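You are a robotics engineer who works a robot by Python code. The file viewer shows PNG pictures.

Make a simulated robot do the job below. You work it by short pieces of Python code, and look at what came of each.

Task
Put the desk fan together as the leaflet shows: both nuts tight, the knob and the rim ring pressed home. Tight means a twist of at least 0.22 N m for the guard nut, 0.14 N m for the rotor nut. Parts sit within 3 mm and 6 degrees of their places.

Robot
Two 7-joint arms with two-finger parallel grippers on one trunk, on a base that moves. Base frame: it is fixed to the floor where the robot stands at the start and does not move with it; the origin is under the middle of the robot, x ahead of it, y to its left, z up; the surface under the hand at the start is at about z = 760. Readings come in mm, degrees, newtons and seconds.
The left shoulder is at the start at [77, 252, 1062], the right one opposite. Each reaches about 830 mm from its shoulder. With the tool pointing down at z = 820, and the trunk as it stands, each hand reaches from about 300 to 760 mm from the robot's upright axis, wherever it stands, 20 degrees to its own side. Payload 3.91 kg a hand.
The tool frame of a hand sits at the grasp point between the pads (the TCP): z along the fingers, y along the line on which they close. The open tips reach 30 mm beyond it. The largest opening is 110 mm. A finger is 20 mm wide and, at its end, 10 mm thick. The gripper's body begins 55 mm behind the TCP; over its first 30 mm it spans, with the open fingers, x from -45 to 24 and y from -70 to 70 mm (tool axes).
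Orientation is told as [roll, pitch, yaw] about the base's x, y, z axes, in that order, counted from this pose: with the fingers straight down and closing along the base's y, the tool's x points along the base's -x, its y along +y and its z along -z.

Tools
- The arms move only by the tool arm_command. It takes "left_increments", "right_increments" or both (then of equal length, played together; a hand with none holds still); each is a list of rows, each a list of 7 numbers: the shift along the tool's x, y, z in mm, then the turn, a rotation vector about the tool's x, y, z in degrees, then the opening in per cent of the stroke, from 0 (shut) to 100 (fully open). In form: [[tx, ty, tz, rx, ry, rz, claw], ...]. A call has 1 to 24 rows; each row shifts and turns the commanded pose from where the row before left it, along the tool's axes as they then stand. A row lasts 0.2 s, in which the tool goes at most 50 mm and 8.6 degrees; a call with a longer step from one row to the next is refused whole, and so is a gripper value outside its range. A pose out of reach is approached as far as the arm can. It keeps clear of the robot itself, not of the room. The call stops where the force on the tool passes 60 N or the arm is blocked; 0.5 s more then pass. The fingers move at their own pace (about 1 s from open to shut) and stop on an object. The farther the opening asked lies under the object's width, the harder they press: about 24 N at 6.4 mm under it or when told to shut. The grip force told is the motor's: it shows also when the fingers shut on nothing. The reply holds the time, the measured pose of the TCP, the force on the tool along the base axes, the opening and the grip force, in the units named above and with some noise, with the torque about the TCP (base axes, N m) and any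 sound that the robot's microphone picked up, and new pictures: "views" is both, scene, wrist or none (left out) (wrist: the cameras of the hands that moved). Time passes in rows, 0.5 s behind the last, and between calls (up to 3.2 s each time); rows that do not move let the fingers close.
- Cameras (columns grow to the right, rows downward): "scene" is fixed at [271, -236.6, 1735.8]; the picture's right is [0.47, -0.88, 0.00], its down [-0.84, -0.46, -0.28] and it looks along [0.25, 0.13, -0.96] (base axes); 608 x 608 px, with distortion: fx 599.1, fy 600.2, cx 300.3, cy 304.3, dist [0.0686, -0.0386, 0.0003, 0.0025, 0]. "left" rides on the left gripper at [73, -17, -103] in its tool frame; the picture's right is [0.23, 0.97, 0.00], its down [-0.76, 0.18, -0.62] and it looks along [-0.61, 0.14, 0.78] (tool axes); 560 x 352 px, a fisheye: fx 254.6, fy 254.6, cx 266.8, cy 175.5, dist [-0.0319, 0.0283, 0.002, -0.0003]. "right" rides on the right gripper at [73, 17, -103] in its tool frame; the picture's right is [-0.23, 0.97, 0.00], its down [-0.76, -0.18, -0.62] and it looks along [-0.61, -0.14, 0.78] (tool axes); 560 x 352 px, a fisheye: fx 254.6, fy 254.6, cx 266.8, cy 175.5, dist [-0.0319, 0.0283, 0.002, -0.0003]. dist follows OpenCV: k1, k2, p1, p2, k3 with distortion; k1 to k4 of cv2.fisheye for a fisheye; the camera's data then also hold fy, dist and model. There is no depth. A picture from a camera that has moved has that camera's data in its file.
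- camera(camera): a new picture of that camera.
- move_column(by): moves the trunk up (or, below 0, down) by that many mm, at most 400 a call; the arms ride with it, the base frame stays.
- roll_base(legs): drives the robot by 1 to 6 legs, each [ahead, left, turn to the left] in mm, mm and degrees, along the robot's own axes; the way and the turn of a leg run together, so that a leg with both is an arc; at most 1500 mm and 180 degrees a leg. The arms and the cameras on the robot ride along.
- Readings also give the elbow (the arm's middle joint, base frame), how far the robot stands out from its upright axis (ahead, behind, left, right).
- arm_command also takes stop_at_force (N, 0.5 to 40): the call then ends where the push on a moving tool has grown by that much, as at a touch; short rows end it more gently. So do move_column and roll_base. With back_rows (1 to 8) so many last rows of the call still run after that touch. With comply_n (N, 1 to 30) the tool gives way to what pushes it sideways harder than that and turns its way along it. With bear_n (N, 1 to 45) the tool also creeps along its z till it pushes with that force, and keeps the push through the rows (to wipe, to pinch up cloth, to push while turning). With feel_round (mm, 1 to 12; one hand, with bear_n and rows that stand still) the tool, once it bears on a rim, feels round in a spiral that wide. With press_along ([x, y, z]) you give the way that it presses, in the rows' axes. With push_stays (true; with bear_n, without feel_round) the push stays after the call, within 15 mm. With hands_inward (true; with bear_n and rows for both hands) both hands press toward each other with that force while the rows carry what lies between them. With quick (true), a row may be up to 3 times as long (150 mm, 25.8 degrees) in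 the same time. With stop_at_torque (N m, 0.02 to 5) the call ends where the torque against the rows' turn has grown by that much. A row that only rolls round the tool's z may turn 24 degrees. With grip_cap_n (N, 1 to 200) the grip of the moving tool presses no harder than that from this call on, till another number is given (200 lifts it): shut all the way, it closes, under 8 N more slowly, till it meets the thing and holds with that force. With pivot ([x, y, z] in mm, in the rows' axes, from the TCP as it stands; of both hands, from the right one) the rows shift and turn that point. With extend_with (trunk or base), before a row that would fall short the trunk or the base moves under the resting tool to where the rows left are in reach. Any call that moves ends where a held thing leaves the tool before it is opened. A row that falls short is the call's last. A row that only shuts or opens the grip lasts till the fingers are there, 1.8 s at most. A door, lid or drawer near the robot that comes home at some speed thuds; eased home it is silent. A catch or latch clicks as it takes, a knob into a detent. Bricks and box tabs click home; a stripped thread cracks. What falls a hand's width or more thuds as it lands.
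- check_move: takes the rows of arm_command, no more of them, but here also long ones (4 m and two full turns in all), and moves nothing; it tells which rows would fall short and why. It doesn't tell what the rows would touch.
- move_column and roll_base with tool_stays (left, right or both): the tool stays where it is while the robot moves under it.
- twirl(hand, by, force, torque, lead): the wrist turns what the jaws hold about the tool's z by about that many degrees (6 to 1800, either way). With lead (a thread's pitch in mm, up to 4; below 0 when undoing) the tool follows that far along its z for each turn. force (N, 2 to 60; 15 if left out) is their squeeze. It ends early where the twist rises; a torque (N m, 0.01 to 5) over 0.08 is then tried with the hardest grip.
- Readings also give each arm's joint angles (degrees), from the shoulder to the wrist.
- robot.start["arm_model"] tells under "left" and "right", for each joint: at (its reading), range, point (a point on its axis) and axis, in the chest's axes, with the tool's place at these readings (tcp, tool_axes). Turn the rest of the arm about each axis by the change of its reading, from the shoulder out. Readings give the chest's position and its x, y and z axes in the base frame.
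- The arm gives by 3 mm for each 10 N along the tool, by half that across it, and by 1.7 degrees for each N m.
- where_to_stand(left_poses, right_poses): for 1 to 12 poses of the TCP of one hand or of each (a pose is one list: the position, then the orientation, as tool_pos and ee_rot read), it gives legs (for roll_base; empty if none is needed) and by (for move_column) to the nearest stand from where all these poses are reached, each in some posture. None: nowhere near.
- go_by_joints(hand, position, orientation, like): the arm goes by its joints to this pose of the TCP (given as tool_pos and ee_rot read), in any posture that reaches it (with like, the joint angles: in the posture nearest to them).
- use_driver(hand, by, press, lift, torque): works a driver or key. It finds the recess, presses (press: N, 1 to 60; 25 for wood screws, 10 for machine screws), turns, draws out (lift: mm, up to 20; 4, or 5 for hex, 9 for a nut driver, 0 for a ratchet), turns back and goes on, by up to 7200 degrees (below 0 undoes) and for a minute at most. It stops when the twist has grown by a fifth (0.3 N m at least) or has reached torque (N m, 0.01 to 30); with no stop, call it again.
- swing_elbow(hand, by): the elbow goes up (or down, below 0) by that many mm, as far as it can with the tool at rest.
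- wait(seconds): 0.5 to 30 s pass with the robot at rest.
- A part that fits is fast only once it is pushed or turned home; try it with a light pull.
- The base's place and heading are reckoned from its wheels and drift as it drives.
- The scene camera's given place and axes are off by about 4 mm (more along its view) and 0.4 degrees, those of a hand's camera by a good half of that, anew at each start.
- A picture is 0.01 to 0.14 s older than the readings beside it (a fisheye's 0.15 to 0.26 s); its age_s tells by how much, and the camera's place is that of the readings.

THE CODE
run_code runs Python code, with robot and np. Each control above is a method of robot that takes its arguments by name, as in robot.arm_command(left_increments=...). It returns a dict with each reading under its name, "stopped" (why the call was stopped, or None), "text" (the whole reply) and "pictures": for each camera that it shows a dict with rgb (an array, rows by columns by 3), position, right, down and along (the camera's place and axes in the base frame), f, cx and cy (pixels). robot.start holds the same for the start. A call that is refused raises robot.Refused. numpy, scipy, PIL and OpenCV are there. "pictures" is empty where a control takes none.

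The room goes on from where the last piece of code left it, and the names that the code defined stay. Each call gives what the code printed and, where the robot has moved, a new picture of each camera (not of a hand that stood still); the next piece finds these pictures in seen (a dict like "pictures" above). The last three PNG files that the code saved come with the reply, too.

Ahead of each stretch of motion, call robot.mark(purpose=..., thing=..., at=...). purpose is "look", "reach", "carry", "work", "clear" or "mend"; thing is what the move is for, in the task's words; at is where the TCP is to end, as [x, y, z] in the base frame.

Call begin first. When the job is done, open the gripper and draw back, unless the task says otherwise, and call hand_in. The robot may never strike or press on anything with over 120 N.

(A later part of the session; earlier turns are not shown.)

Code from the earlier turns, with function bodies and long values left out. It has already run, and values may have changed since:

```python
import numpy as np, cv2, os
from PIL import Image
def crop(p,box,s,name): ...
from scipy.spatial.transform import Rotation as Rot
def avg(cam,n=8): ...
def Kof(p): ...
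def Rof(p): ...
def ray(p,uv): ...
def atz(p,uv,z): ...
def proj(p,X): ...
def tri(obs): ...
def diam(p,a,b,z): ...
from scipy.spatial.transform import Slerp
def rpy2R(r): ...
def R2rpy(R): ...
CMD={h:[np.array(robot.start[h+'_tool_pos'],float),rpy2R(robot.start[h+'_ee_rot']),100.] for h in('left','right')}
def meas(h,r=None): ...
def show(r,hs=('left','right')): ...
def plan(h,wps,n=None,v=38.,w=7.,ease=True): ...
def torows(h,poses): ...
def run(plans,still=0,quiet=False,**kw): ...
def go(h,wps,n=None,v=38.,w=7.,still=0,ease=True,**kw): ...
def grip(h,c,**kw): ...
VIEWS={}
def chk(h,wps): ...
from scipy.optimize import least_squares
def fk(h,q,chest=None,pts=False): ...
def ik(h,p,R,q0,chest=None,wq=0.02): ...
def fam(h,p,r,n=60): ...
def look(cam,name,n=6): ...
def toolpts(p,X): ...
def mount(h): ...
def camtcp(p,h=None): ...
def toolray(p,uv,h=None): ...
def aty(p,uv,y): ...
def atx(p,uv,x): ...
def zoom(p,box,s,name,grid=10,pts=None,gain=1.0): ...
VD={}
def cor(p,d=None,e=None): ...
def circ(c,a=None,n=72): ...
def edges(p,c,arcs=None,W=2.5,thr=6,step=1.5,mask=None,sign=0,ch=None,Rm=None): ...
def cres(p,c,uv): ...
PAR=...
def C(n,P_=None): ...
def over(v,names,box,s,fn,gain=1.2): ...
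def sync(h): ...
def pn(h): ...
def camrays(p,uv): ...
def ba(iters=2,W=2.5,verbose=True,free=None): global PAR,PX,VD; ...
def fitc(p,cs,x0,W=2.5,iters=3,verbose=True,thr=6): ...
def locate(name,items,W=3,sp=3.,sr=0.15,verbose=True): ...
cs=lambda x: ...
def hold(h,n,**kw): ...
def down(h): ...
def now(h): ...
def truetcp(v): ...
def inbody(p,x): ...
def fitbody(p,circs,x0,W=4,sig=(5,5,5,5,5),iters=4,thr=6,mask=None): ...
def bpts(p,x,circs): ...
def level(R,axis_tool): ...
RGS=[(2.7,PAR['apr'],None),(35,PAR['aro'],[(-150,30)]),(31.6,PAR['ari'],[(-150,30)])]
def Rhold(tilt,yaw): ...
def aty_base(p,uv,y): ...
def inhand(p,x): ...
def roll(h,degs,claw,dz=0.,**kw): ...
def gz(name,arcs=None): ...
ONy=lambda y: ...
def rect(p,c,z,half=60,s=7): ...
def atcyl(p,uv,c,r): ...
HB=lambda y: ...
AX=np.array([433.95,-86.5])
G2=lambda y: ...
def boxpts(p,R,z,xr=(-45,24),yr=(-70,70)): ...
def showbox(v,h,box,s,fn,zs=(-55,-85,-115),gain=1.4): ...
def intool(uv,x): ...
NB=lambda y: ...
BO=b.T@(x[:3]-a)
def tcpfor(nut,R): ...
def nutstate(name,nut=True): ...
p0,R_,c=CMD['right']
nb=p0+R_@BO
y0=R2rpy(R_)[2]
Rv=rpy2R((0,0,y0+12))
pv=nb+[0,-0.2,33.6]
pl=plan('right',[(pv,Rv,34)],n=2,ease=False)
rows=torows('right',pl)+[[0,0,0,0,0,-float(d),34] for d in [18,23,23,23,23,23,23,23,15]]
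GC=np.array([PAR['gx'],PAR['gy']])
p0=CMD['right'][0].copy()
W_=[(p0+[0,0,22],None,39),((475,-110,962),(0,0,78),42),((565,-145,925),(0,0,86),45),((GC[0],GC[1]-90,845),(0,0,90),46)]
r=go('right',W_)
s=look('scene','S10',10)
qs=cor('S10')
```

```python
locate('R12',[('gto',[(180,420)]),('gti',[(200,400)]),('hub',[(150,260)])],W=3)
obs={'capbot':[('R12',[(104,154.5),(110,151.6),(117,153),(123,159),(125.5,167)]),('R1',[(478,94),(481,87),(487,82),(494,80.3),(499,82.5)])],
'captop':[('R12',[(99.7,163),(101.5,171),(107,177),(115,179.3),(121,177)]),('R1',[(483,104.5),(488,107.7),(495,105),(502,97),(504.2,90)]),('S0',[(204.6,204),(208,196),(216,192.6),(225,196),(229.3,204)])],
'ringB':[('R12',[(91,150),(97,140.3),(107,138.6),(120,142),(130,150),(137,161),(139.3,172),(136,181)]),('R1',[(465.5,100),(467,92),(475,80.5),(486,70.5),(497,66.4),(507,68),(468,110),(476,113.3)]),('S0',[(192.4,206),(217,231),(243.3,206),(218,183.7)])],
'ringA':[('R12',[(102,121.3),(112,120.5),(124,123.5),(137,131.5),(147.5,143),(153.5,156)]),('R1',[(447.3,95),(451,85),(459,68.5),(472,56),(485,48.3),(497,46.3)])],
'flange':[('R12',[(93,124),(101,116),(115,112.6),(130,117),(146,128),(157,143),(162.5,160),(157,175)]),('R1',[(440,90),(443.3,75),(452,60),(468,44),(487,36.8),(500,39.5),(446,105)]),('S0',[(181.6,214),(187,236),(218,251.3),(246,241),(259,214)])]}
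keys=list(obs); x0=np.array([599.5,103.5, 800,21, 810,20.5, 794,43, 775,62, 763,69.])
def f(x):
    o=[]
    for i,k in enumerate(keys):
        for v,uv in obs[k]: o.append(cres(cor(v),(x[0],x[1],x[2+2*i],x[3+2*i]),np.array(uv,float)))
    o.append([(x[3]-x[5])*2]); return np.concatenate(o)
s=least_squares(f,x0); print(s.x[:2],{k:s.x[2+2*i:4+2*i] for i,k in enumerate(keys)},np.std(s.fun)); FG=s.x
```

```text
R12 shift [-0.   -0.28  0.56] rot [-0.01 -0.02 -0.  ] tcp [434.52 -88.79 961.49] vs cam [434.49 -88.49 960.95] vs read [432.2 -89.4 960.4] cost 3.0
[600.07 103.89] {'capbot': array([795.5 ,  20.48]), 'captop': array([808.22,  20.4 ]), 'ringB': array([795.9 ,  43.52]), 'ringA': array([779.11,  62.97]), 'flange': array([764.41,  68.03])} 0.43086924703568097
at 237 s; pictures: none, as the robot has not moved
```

```python
FC=FG[:2].copy()
def handpts(h,P_,R_,w):
    s=1 if h=='right' else -1
    pts=[[x,y,z] for x in(-23,23) for y in np.linspace(-56,56,9) for z in(-55,-78,-100)]+[[-45,y,z] for y in(-16,0,16) for z in(-60,-76,-93)]
    pts+=[[73+a,17*s+b,-103+c] for a in(-18,22) for b in(-18,18) for c in(-28,16)]
    pts+=[[x,sg*(w/2+t),z] for x in(-10,10) for sg in(-1,1) for t,z in((0,30),(10,30),(15,0),(18,-30),(18,-55))]
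    pts+=[[r_*np.cos(a),r_*np.sin(a),z] for a in np.arange(0,6.28,0.52) for r_,z in((36,-110),(36,-135),(48,-190))]
    return P_+np.array(pts)@R_.T
def dcyl(X,c,r,z0,z1): return np.hypot(np.maximum(0,np.hypot(X[:,0]-c[0],X[:,1]-c[1])-r),np.maximum(0,np.maximum(X[:,2]-z1,z0-X[:,2]))).min()
sync('left'); p0,R_,c=CMD['left']; CMD['left'][2]=30; Rc=rpy2R((0,0,-90)); mid=Slerp([0,1],Rot.from_matrix([R_,Rc]))
WL=[(p0-22*R_[:,2],None,31),((450,25,860),mid(0.2).as_matrix(),36),((530,75,895),mid(0.7).as_matrix(),45),((FC[0],FC[1],868),Rc,50)]
pl=plan('left',WL)
for P_,Q,c in pl:
    X=handpts('left',P_,Q,c*1.1); print(np.round(P_),'front guard',round(dcyl(X,FC,69,760,810)),'rear guard',round(dcyl(X,AX,72,860,896)),'ring',round(dcyl(X,GC,75,760,774)),'table',round(X[:,2].min()-761))
print(robot.check_move(left_increments=torows('left',pl))['text'])
```

```text
[436. -21. 824.] front guard 55 rear guard 25 ring 70 table 18
[438.  -1. 837.] front guard 57 rear guard 21 ring 75 table 37
[445.  18. 854.] front guard 66 rear guard 16 ring 81 table 67
[456.  32. 866.] front guard 76 rear guard 20 ring 86 table 77
[470.  44. 876.] front guard 66 rear guard 32 ring 90 table 85
[487.  54. 885.] front guard 54 rear guard 46 ring 95 table 93
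[506.  63. 892.] front guard 51 rear guard 62 ring 100 table 99
[526.  73. 895.] front guard 53 rear guard 80 ring 103 table 102
[548.  83. 892.] front guard 51 rear guard 100 ring 101 table 100
[573.  94. 882.] front guard 41 rear guard 120 ring 97 table 90
[593. 101. 872.] front guard 32 rear guard 128 ring 96 table 81
[600. 104. 868.] front guard 28 rear guard 131 ring 96 table 77
every row is in reach
at 237 s; pictures: scene
```

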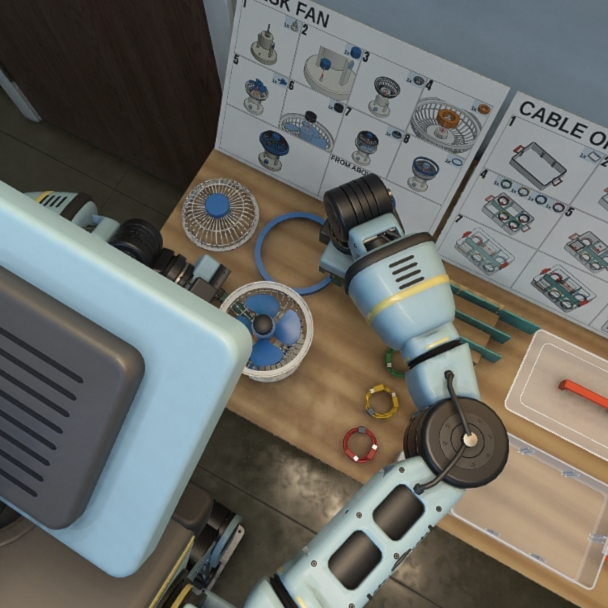

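```python
robot.mark(purpose='clear',thing='fan base',at=[448,32,856])
CMD['left'][2]=0; r=grip('left',30,quiet=True)
robot.mark(purpose='reach',thing='front guard',at=[600,104,830])
WL=[(p0-25*R_[:,2],None,31),((448,32,856),mid(0.2).as_matrix(),36),((530,78,895),mid(0.7).as_matrix(),45),((FC[0],FC[1],865),Rc,50)]
r=go('left',WL); robot.wait(seconds=0.5); pn('left')
p=look('left','L10',8); q=cor('L10'); a,b=camtcp(p)
tz=PAR['tz']
FGc=lambda y:[(FG[4]-tz,20.5,[(y-80,y+80)]),(FG[2]-tz,20.5,[(y+140,y+220)]),(FG[10]-tz,68.1,[(y+100,y+260)])]
x=fitbody(q,FGc(-90),np.r_[FC,tz,0,0],W=3,sig=(3,3,2,0.2,0.2)); print('guard - tcp',x[:3]-a)
zoom(q,(150,20,390,220),5,'a.png',pts=bpts(q,x,FGc(-90)),gain=1.1)
s=look('scene','S11',10); qs=cor('S11'); xs=fitbody(qs,[(35,PAR['aro'],[(-170,90)]),(31.6,PAR['ari'],[(-170,90)])],np.r_[AX,860.2,0,0],W=2,sig=(3,3,0.1,0.1,0.1))
```

```text
t 240.3 stopped: None
  left [600.9 104.  864.2] [  0.1  -0.2 -89.9] F [ 0.7 -0.3  0.7] T [-0.01, -0.02, -0.03] w 54.8 g 0.0 q [125.  20. -97.  75.  94. -85. -35.]
  > left joints allow a turn about the tool's z of: [130.0, -210.0]
  now left [600.31 104.78 864.42] [  0.11  -0.17 -89.86] | cmd [600.07 103.89 865.  ] [  0.   0. -90.]
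body [598.86 102.36 758.81  -0.13  -0.13] sd [0.12 0.11 0.3  0.18 0.16] [(49, 0.32, -0.11), (14, 0.55, -0.33), (138, 0.22, 0.08)]
guard - tcp [  -0.56   -1.81 -105.13]
body [433.53 -86.97 860.2   -0.     0.  ] sd [0.19 0.18 0.1  0.1  0.1 ] [(144, 0.17, 0.14), (124, 0.14, -0.13)]
at 241 s; pictures: scene, left, a.png
```

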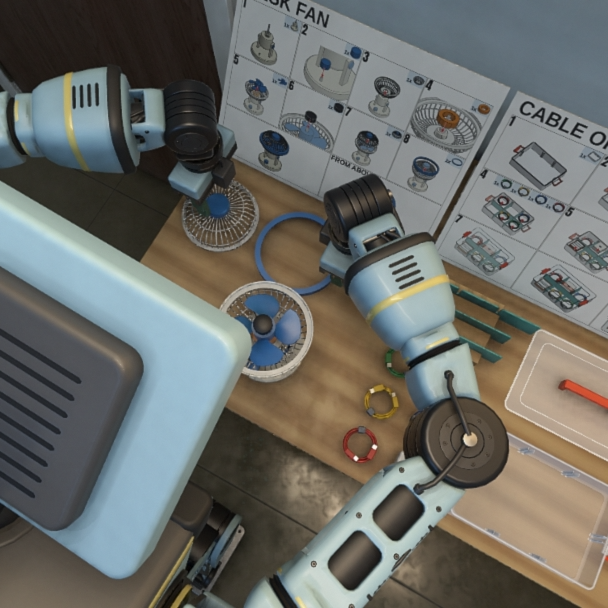

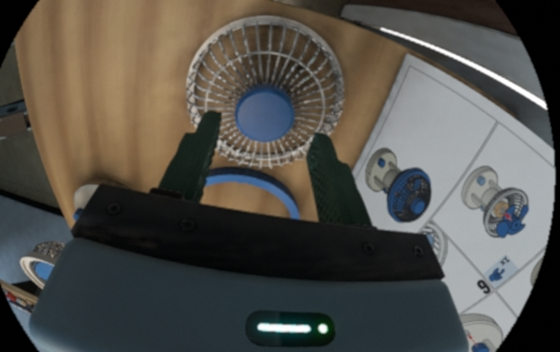

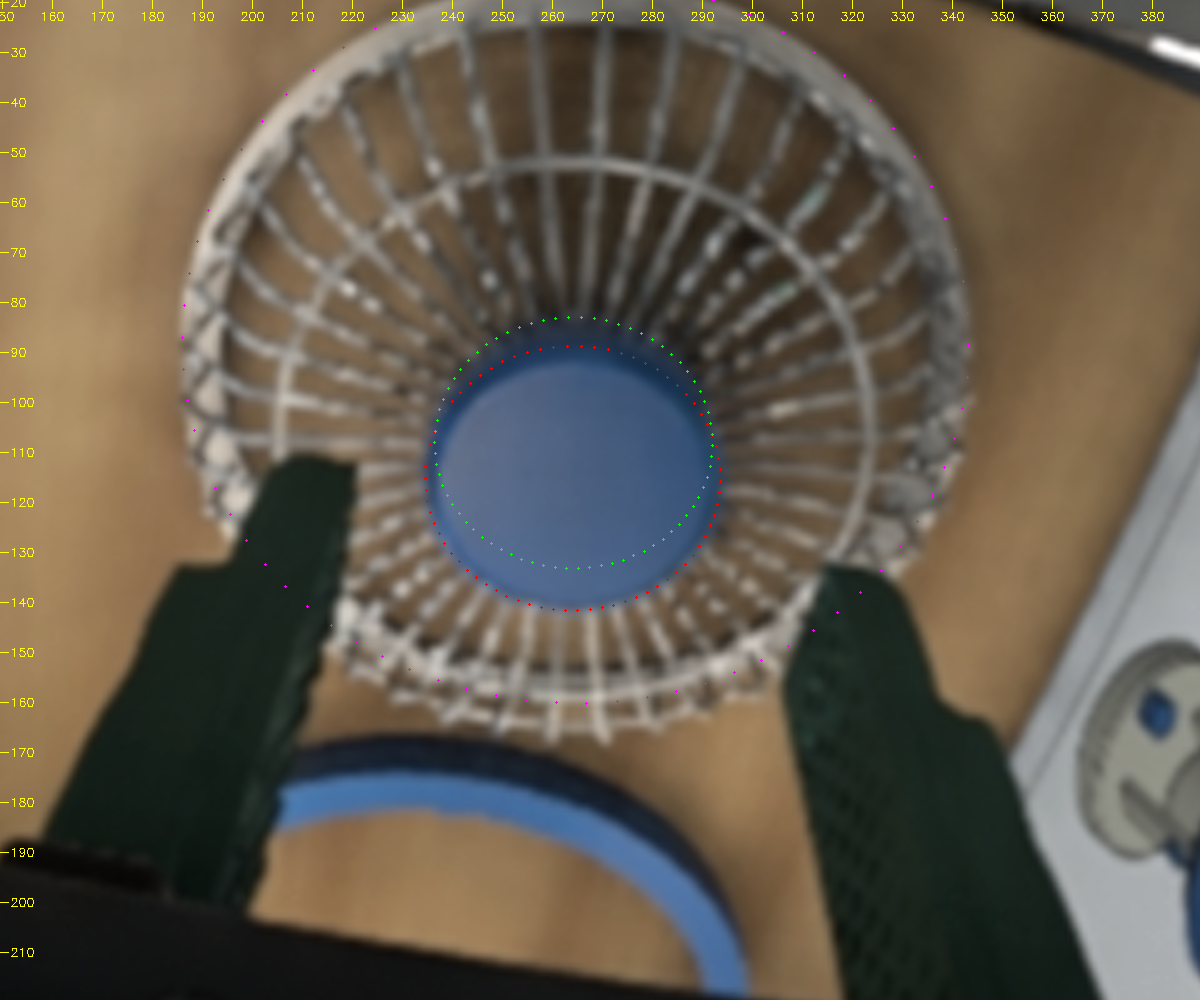

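```python
p0=CMD['left'][0].copy()
r=go('left',[(p0+[-0.5,-1.2,-34.3],None,47)],n=5,still=1); pn('left')
r=grip('left',0); pn('left')
p=look('left','L11',8); q=cor('L11'); a,b=camtcp(p)
x=fitbody(q,FGc(-90),np.r_[FC,tz,0,0],W=3,sig=(3,3,2,0.2,0.2)); FO=b.T@(x[:3]-a); print(FO)
zoom(q,(150,0,390,220),4,'a.png',pts=bpts(q,x,FGc(-90)),gain=1.1)
```

```text
t 242.2 stopped: None
  left [598.8 101.5 828.8] [  0.1  -0.2 -89.9] F [ 0.6 -0.4  0.3] T [0.0, 0.04, 0.02] w 51.6 g 0.1 q [122.  20. -97.  74.  92. -82. -35.]
  > left joints allow a turn about the tool's z of: [130.0, -210.0]
  now left [599.32 102.49 828.86] [  0.08  -0.17 -89.85] | cmd [599.57 102.69 830.7 ] [  0.   0. -90.]
t 243.2 stopped: None
  left [598.7 101.3 828.8] [  0.1  -0.2 -89.9] F [-0.3 -0.1 -1. ] T [0.03, -0.01, 0.0] w 40.6 g 23.7 q [122.  20. -97.  75.  92. -82. -35.]
  > left joints allow a turn about the tool's z of: [130.0, -210.0]
  now left [599.22 102.28 828.81] [  0.09  -0.17 -89.86] | cmd [599.57 102.69 830.7 ] [  0.   0. -90.]
body [599.68 102.39 758.18  -0.07  -0.04] sd [0.1  0.09 0.22 0.17 0.15] [(53, 0.41, -0.0), (21, 0.6, -0.17), (153, 0.27, -0.02)]
[ 0.72  0.14 69.95]
at 243 s; pictures: scene, left, a.png
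```

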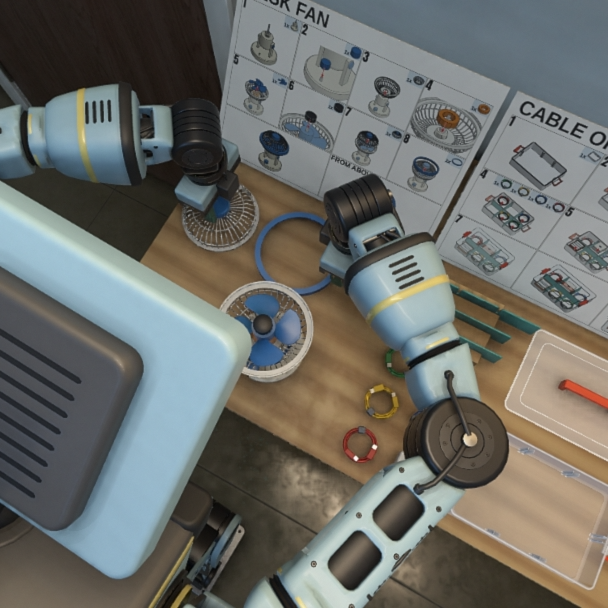

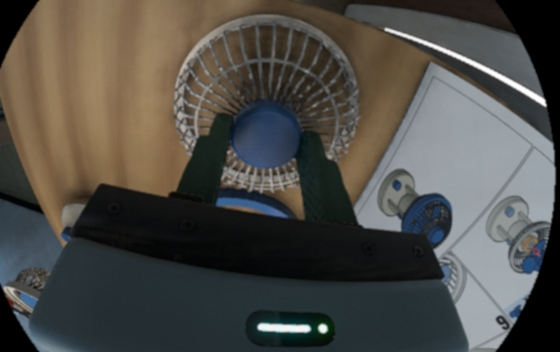

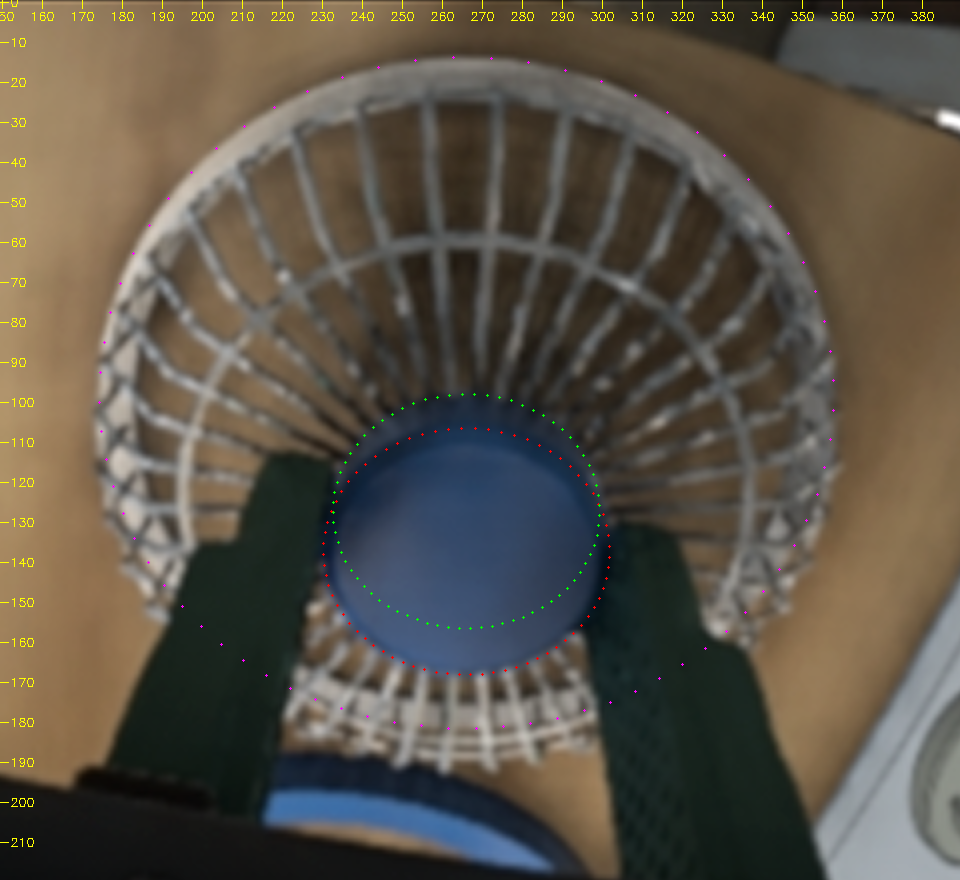

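```python
RC=np.array([433.5,-87.0])
robot.mark(purpose='carry',thing='front guard',at=[433.5,-87.5,960])
p0=CMD['left'][0].copy(); off=np.array([0,-0.7])
W_=[(p0+[0,0,45],None,None),((570,70,965),None,None),((490,-25,1005),None,None),((RC[0]+1,RC[1]+1,1000),None,None),((RC[0],RC[1]-0.5,976),None,None)]
pl=plan('left',W_); print([np.round(P_) for P_,_,_ in pl]); print(robot.check_move(left_increments=torows('left',pl))['text'])
r=go('left',W_); robot.wait(seconds=0.5); pn('left')
p=look('left','L12',10); q=cor('L12'); a,b=camtcp(p); y=-90
xf=fitbody(q,FGc(y),np.r_[a+b@FO,0,0],W=2,sig=(3,3,1,0.5,0.5)); print(b.T@(xf[:3]-a))
RGo=lambda y:[(35,PAR['aro'],[(y+105,y+255)])]
x=fitbody(q,RGo(y),np.r_[RC,xf[2]-(a[2]+1.3-68-860.2),0,0],W=3,sig=(3,3,0.7,0.1,0.1)); print('rear - front',x[:3]-xf[:3])
zoom(q,(150,0,390,220),5,'a.png',pts=bpts(q,xf,FGc(-90))+bpts(q,x,RGo(y)),gain=1.1)
s=look('scene','S12',10); zoom(s,(215,270,325,390),8,'b.png',gain=1.2)
```

```text
[array([600., 103., 840.]), array([600., 103., 866.]), array([597., 100., 900.]), array([586.,  88., 935.]), array([572.,  73., 962.]), array([556.,  54., 978.]), array([535.,  28., 992.]), array([ 512.,    0., 1002.]), array([ 488.,  -27., 1005.]), array([ 460.,  -58., 1004.]), array([ 437.,  -83., 1001.]), array([434., -87., 987.]), array([434., -88., 976.])]
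every row is in reach
t 246.2 stopped: None
  left [431.6 -87.8 975.5] [  0.   -0.2 -89.9] F [-0.1 -0.2 -1.2] T [-0.04, 0.0, -0.01] w 40.6 g 23.6 q [138.  -0. -89.  88. 106. -91.  -1.]
  > left joints allow a turn about the tool's z of: [170.0, -180.0]
  now left [431.78 -87.06 975.55] [  0.07  -0.2  -89.87] | cmd [433.5 -87.5 976. ] [  0.   0. -90.]
body [431.92 -87.39 904.67  -0.04   0.07] sd [0.13 0.12 0.25 0.27 0.23] [(44, 0.34, -0.03), (15, 0.71, -0.14), (136, 0.57, -0.02)]
[ 0.58  0.14 70.22]
body [433.85 -90.63 856.88   0.01   0.  ] sd [0.23 0.17 0.63 0.1  0.1 ] [(104, 0.77, -0.13)]
rear - front [  1.93  -3.24 -47.79]
at 247 s; pictures: scene, left, a.png, b.png
```

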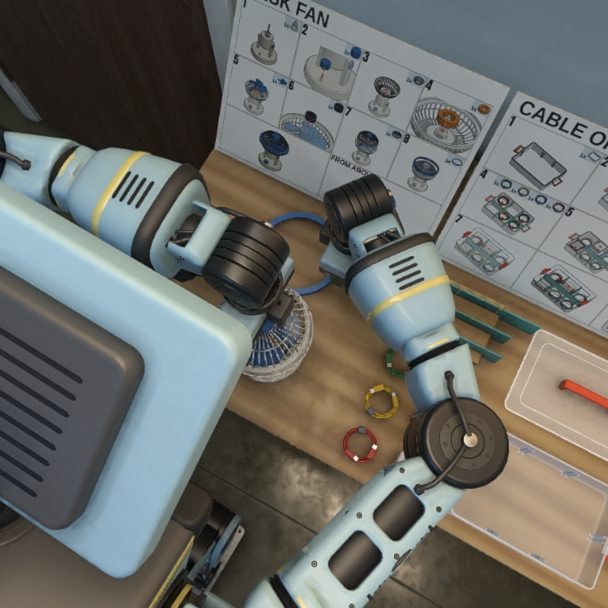

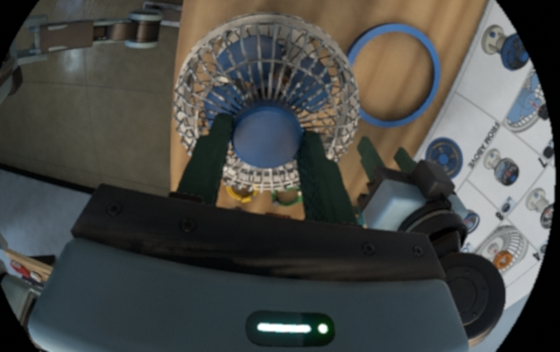

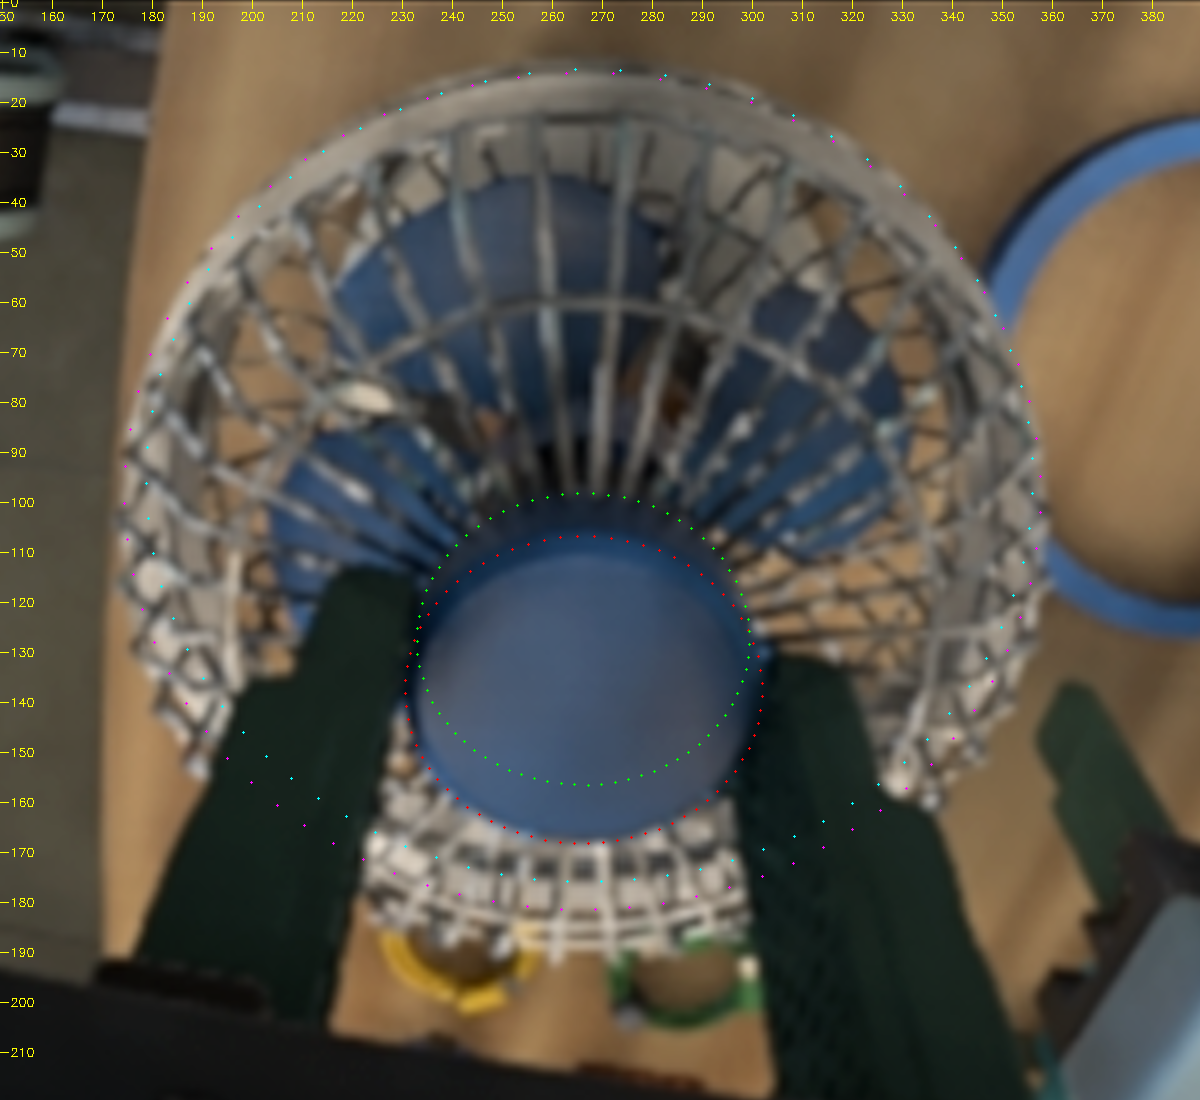

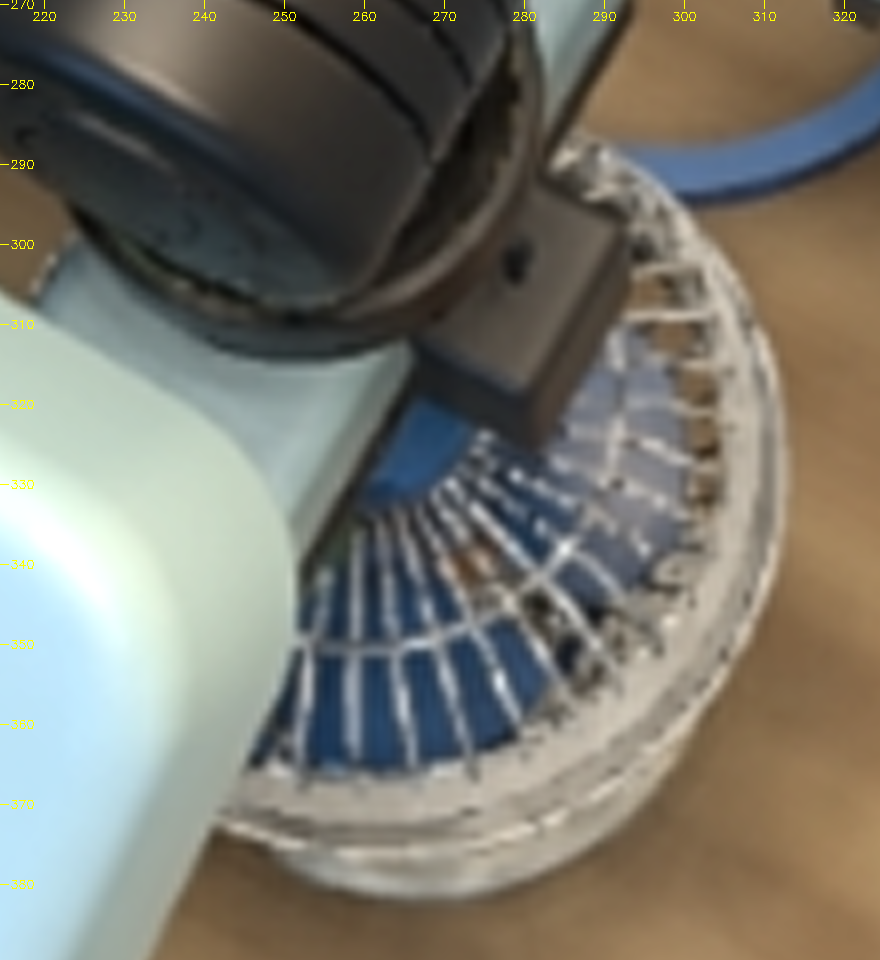

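```python
t=locate('L12',[('gto',[(-120,100)]),('gti',[(-60,150)])],W=4,sr=0.08); a,b=truetcp('L12'); print('front by hand cam',a+b@FO)
qs=cor('S12'); zf=a[2]-68
xs=fitbody(qs,[(3.6,68.1,[(180,290)])],np.r_[432,-87,zf,0,0],W=1.5,sig=(3,3,0.2,0.1,0.1),thr=4)
zoom(qs,(235,290,325,390),10,'b.png',gain=1.1,pts=[proj(qs,circ((xs[0],xs[1],xs[2]+3.6,68.1))),proj(qs,circ((RC[0],RC[1],895.2,71.6))),proj(qs,circ((xs[0],xs[1],xs[2]+35.1,43.5))),proj(qs,circ((xs[0],xs[1],xs[2]+35,20.5)))])
pr=look('right','R31',8); qr_=cor('R31'); zoom(qr_,(440,100,560,300),5,'a.png',gain=1.2,pts=[proj(qr_,circ((xs[0],xs[1],xs[2],68.1))),proj(qr_,circ((RC[0],RC[1],895.2,71.6)))])
```

```text
L12 shift [0.78 2.61 0.43] rot [ 0.01 -0.    0.01] tcp [432.44 -85.1  975.31] vs cam [431.65 -87.73 974.89] vs read [431.6 -87.8 975.5] cost 2.2
front by hand cam [432.71 -84.62 905.36]
body [432.97 -84.88 907.32  -0.     0.  ] sd [0.33 0.24 0.2  0.1  0.1 ] [(55, 0.3, -0.02)]
at 247 s; pictures: b.png, a.png
```

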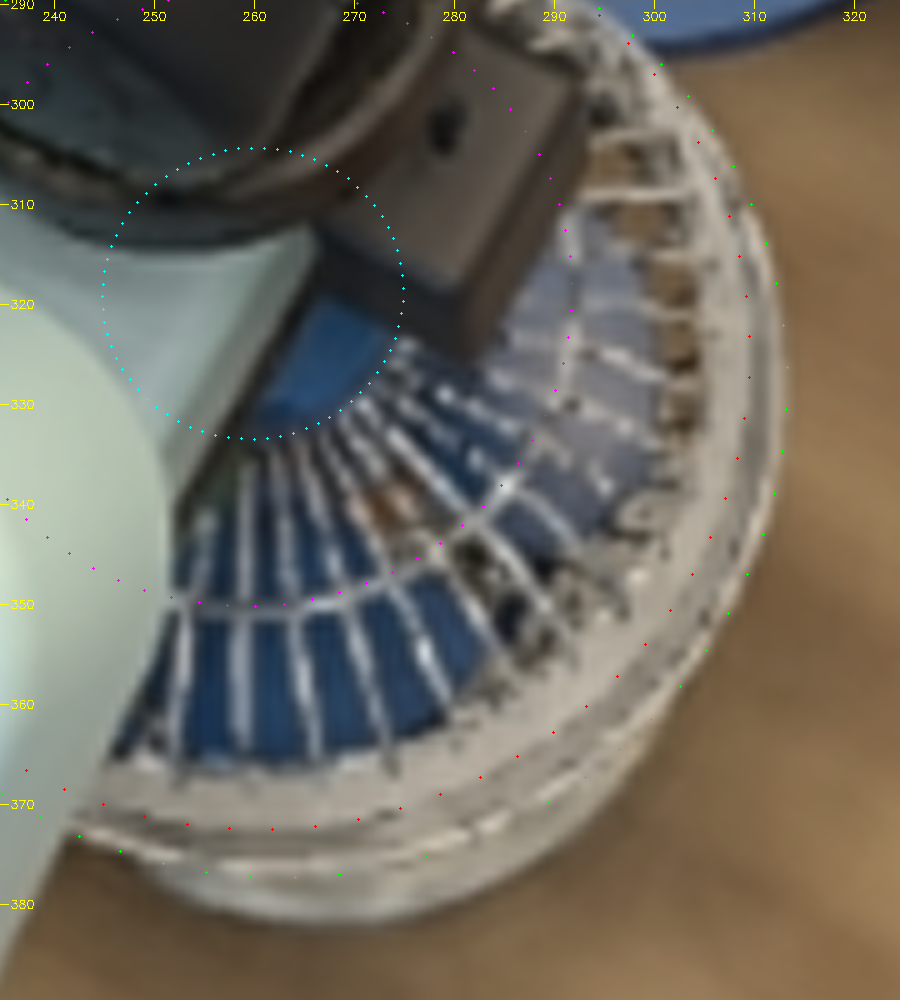

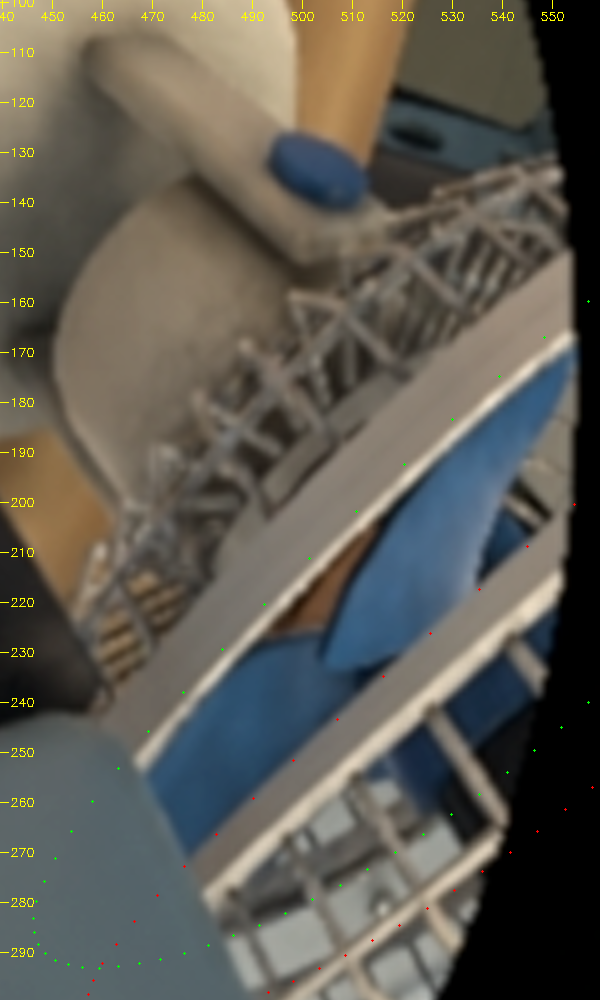

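```python
p0=CMD['left'][0].copy()
r=go('left',[(p0+[0.6,-2.1,-4],None,None),(p0+[0.6,-2.1,-19],None,None)],n=9,ease=False,stop_at_force=4); robot.wait(seconds=0.5); pn('left')
p=look('left','L13',10); t=locate('L13',[('gto',[(-120,100)]),('gti',[(-60,150)])],W=4,sr=0.08); a,b=truetcp('L13'); print('front by hand cam',a+b@FO)
q=cor('L13'); zoom(q,(150,0,390,220),4,'c.png',gain=1.1)
s=look('scene','S13',10); qs=cor('S13'); zf=a[2]-68; xs=np.r_[(a+b@FO)[:2],zf]
zoom(qs,(235,290,325,390),10,'b.png',gain=1.1,pts=[proj(qs,circ((xs[0],xs[1],xs[2]+3.6,68.1))),proj(qs,circ((RC[0],RC[1],895.2,71.6))),proj(qs,circ((xs[0],xs[1],xs[2]+35.1,43.5)))])
pr=look('right','R32',8); qr_=cor('R32'); zoom(qr_,(440,100,560,300),5,'a.png',gain=1.2)
```

```text
t 248.9 stopped: stopped in row 9 (left hand): the force on the tool changed by as much as was asked; the commanded pose now lies on the row's line, as far along as the tool got
  left [433.2 -90.3 962.5] [  0.2  -0.3 -89.9] F [0.1 0.2 0.1] T [-0.04, -0.09, 0.01] w 40.6 g 24.0 q [136.  -1. -90.  88. 104. -90.  -1.]
  > left joints allow a turn about the tool's z of: [170.0, -180.0]
  > stopped in row 9 (left hand): the force on the tool changed by as much as was asked; the commanded pose now lies on the row's line, as far along as the tool got
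  now left [434.08 -89.42 963.06] [  0.16  -0.25 -89.8 ] | cmd [434.11 -89.37 963.07] [  0.14  -0.26 -89.8 ]
L13 shift [0.37 2.66 0.84] rot [ 0.01 -0.01  0.01] tcp [435.06 -87.26 963.76] vs cam [434.67 -89.93 962.93] vs read [433.2 -90.3 962.5] cost 1.9
front by hand cam [435.37 -86.81 893.81]
at 249 s; pictures: scene, left, c.png, b.png, a.png
```

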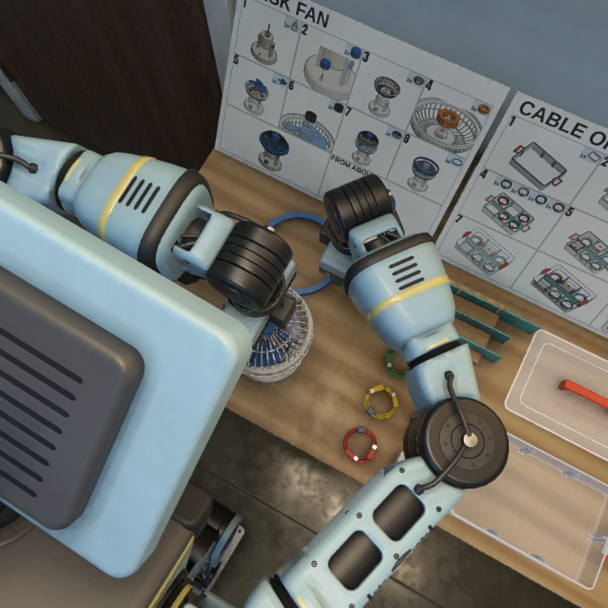

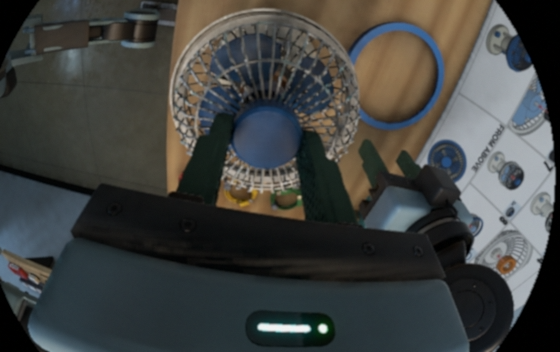

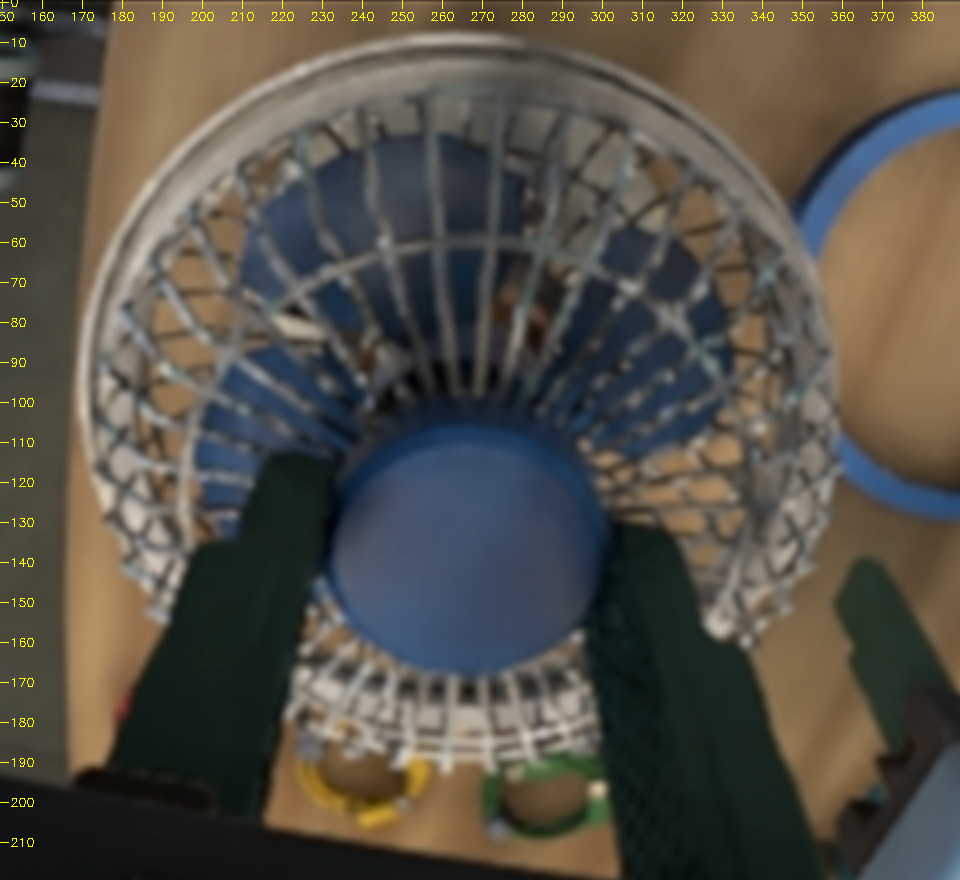

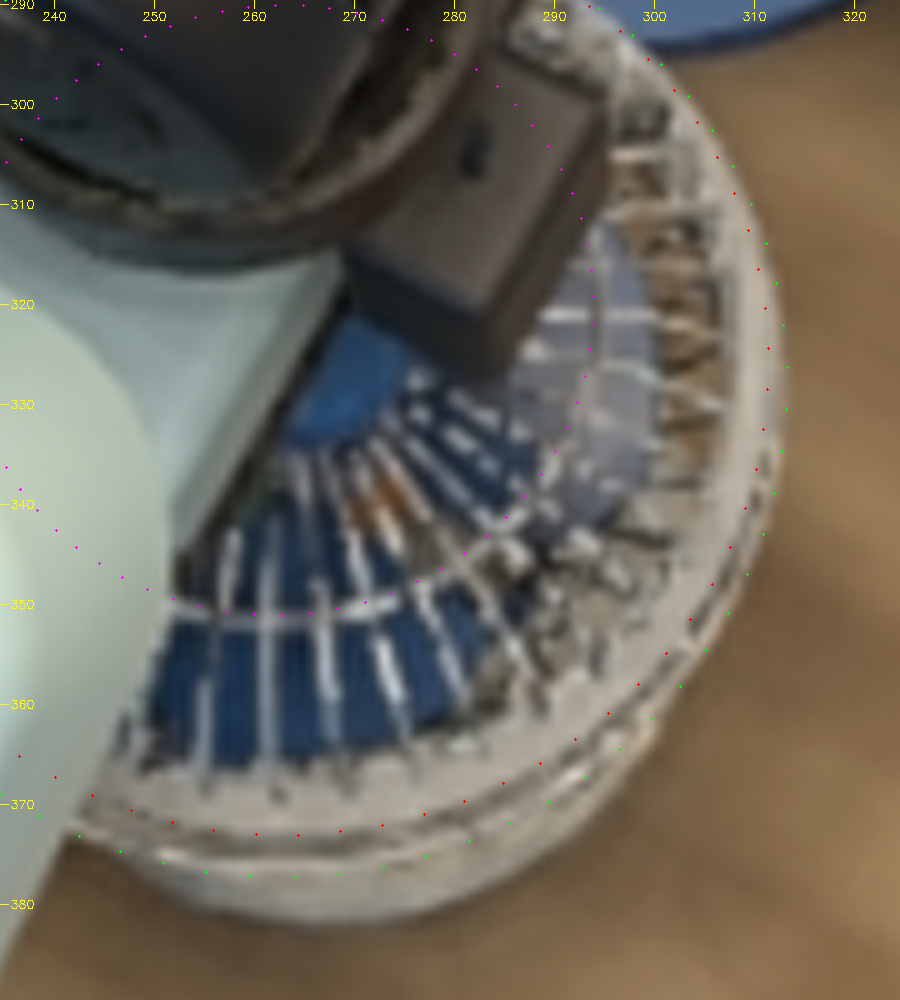

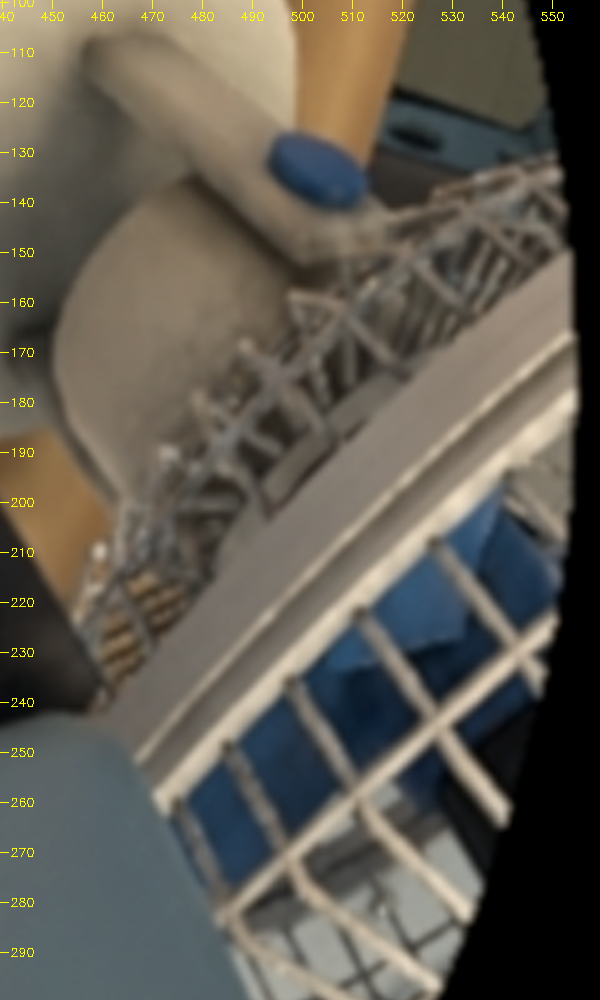

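```python
p0=CMD['left'][0].copy()
r=run({'left':[(p0+[-0.9,-0.1,0.3],CMD['left'][1],0),(p0+[-1.8,-0.2,0.3],CMD['left'][1],0)]+[(p0+[-1.8,-0.2,-z],CMD['left'][1],0) for z in(0,1.2,2.4,3.6,4.8,6)]},stop_at_force=4); robot.wait(seconds=0.5); pn('left')
p=look('left','L14',10); t=locate('L14',[('gto',[(-120,100)]),('gti',[(-60,150)])],W=4,sr=0.08); a,b=truetcp('L14'); print('front by hand cam',a+b@FO)
q=cor('L14'); zoom(q,(150,0,390,220),4,'c.png',gain=1.1)
pr=look('right','R33',8); qr_=cor('R33'); zoom(qr_,(440,100,560,300),5,'a.png',gain=1.2)
```

```text
t 251.3 stopped: stopped in row 7 (left hand): the force on the tool changed by as much as was asked; the commanded pose now lies on the row's line, as far along as the tool got
  left [431.2 -89.1 961.3] [  0.1  -0.2 -89.9] F [-0.4  0.7 -0.3] T [0.03, -0.03, -0.01] w 40.6 g 23.7 q [136.  -1. -90.  88. 104. -90.  -0.]
  > left joints allow a turn about the tool's z of: [170.0, -180.0]
  > stopped in row 7 (left hand): the force on the tool changed by as much as was asked; the commanded pose now lies on the row's line, as far along as the tool got
  now left [431.75 -88.45 961.51] [  0.05  -0.13 -89.84] | cmd [431.71 -88.47 961.48] [  0.06  -0.14 -89.84]
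L14 shift [1.09 1.89 1.19] rot [ 0.   -0.01  0.  ] tcp [433.1  -87.31 962.22] vs cam [431.99 -89.2  961.02] vs read [431.2 -89.1 961.3] cost 2.4
front by hand cam [433.29 -86.69 892.27]
at 252 s; pictures: scene, c.png, a.png
```

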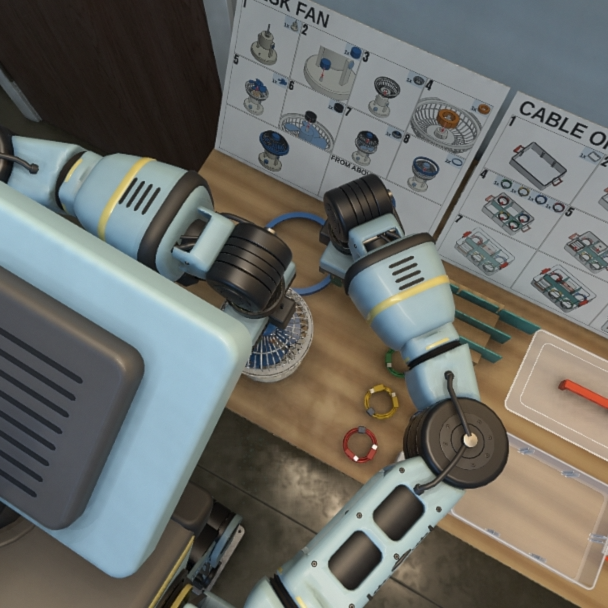

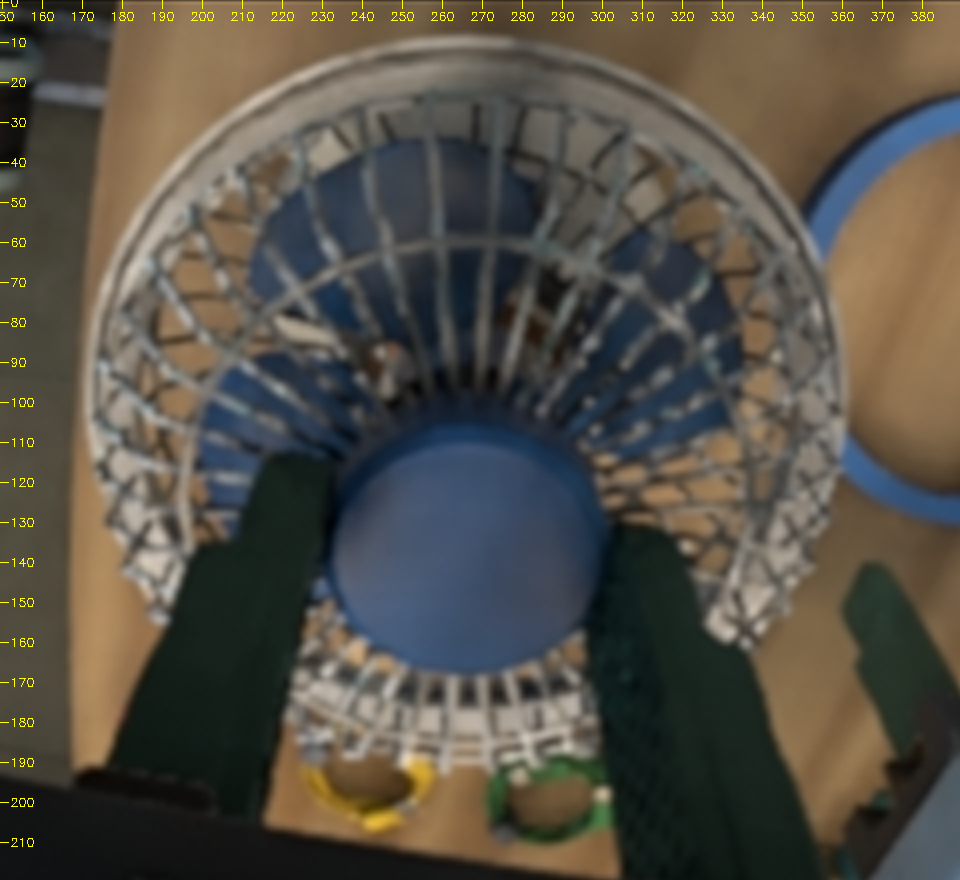

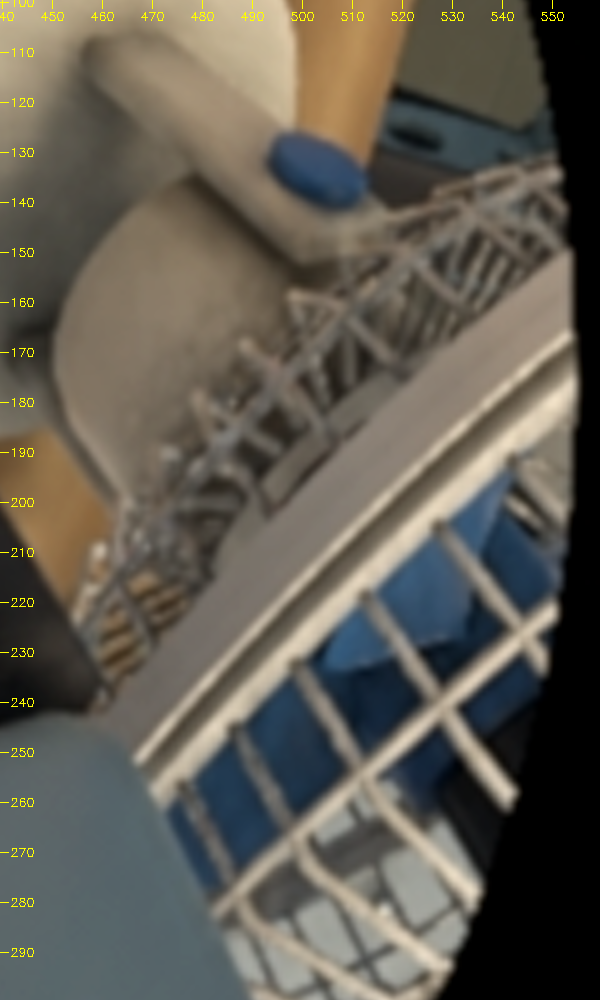

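```python
t=locate('R33',[('gto',[(-130,-50)]),('gbo',[(-130,-50)]),((434,-86.6,PAR['bz'],PAR['br']),[(-60,40)]),((RC[0],RC[1],895.1,71.6),[(-35,5)])],W=2,sp=1.0,sr=0.08)
VD['R31']=VD['R33'];VD['R32']=VD['R33']
def unroll(p,c,r,a0,a1,z0,z1,s=14):
    A=np.radians(np.linspace(a0,a1,int((a1-a0)*np.pi/180*r*s/2))); Z=np.linspace(z1,z0,int((z1-z0)*s)); A,Z=np.meshgrid(A,Z)
    uv=proj(p,np.c_[c[0]+r*np.cos(A.ravel()),c[1]+r*np.sin(A.ravel()),Z.ravel()]).astype(np.float32)
    im=cv2.remap(p['rgb'],uv[:,0].reshape(A.shape),uv[:,1].reshape(A.shape),cv2.INTER_CUBIC); im=np.clip(im*1.2,0,255).astype(np.uint8)
    for z in range(int(z0),int(z1)+1):
        v=int((z1-z)*s); cv2.line(im,(0,v),(12 if z%5==0 else 5,v),(255,255,0),1)
        if z%5==0: cv2.putText(im,str(z),(14,v+4),0,0.45,(255,255,0),1)
    return im
ims=[unroll(cor('R33'),RC,71.6,-50,0,880,915),unroll(cor('R33'),RC,68.1,-50,2.5,880,915),unroll(cor('R31'),(432.85,-84.8),68.1,-50,2.5,880,915)]
Image.fromarray(np.hstack(ims)).save('a.png')
a=zoom(VIEWS['L3'],(55,70,95,130),12,'b.png',grid=5); b=zoom(VIEWS['R17'],(125,100,165,160),12,'b.png',grid=5); Image.fromarray(np.hstack([a,b])).save('b.png')
```

```text
R33 shift [ 0.42  0.08 -0.48] rot [-0.   -0.08  0.12] tcp [ 600.05 -138.63  844.53] vs cam [ 599.64 -138.75  844.99] vs read [ 599.6 -140.9  843.8] cost 10.5
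at 252 s; pictures: a.png, b.png
```

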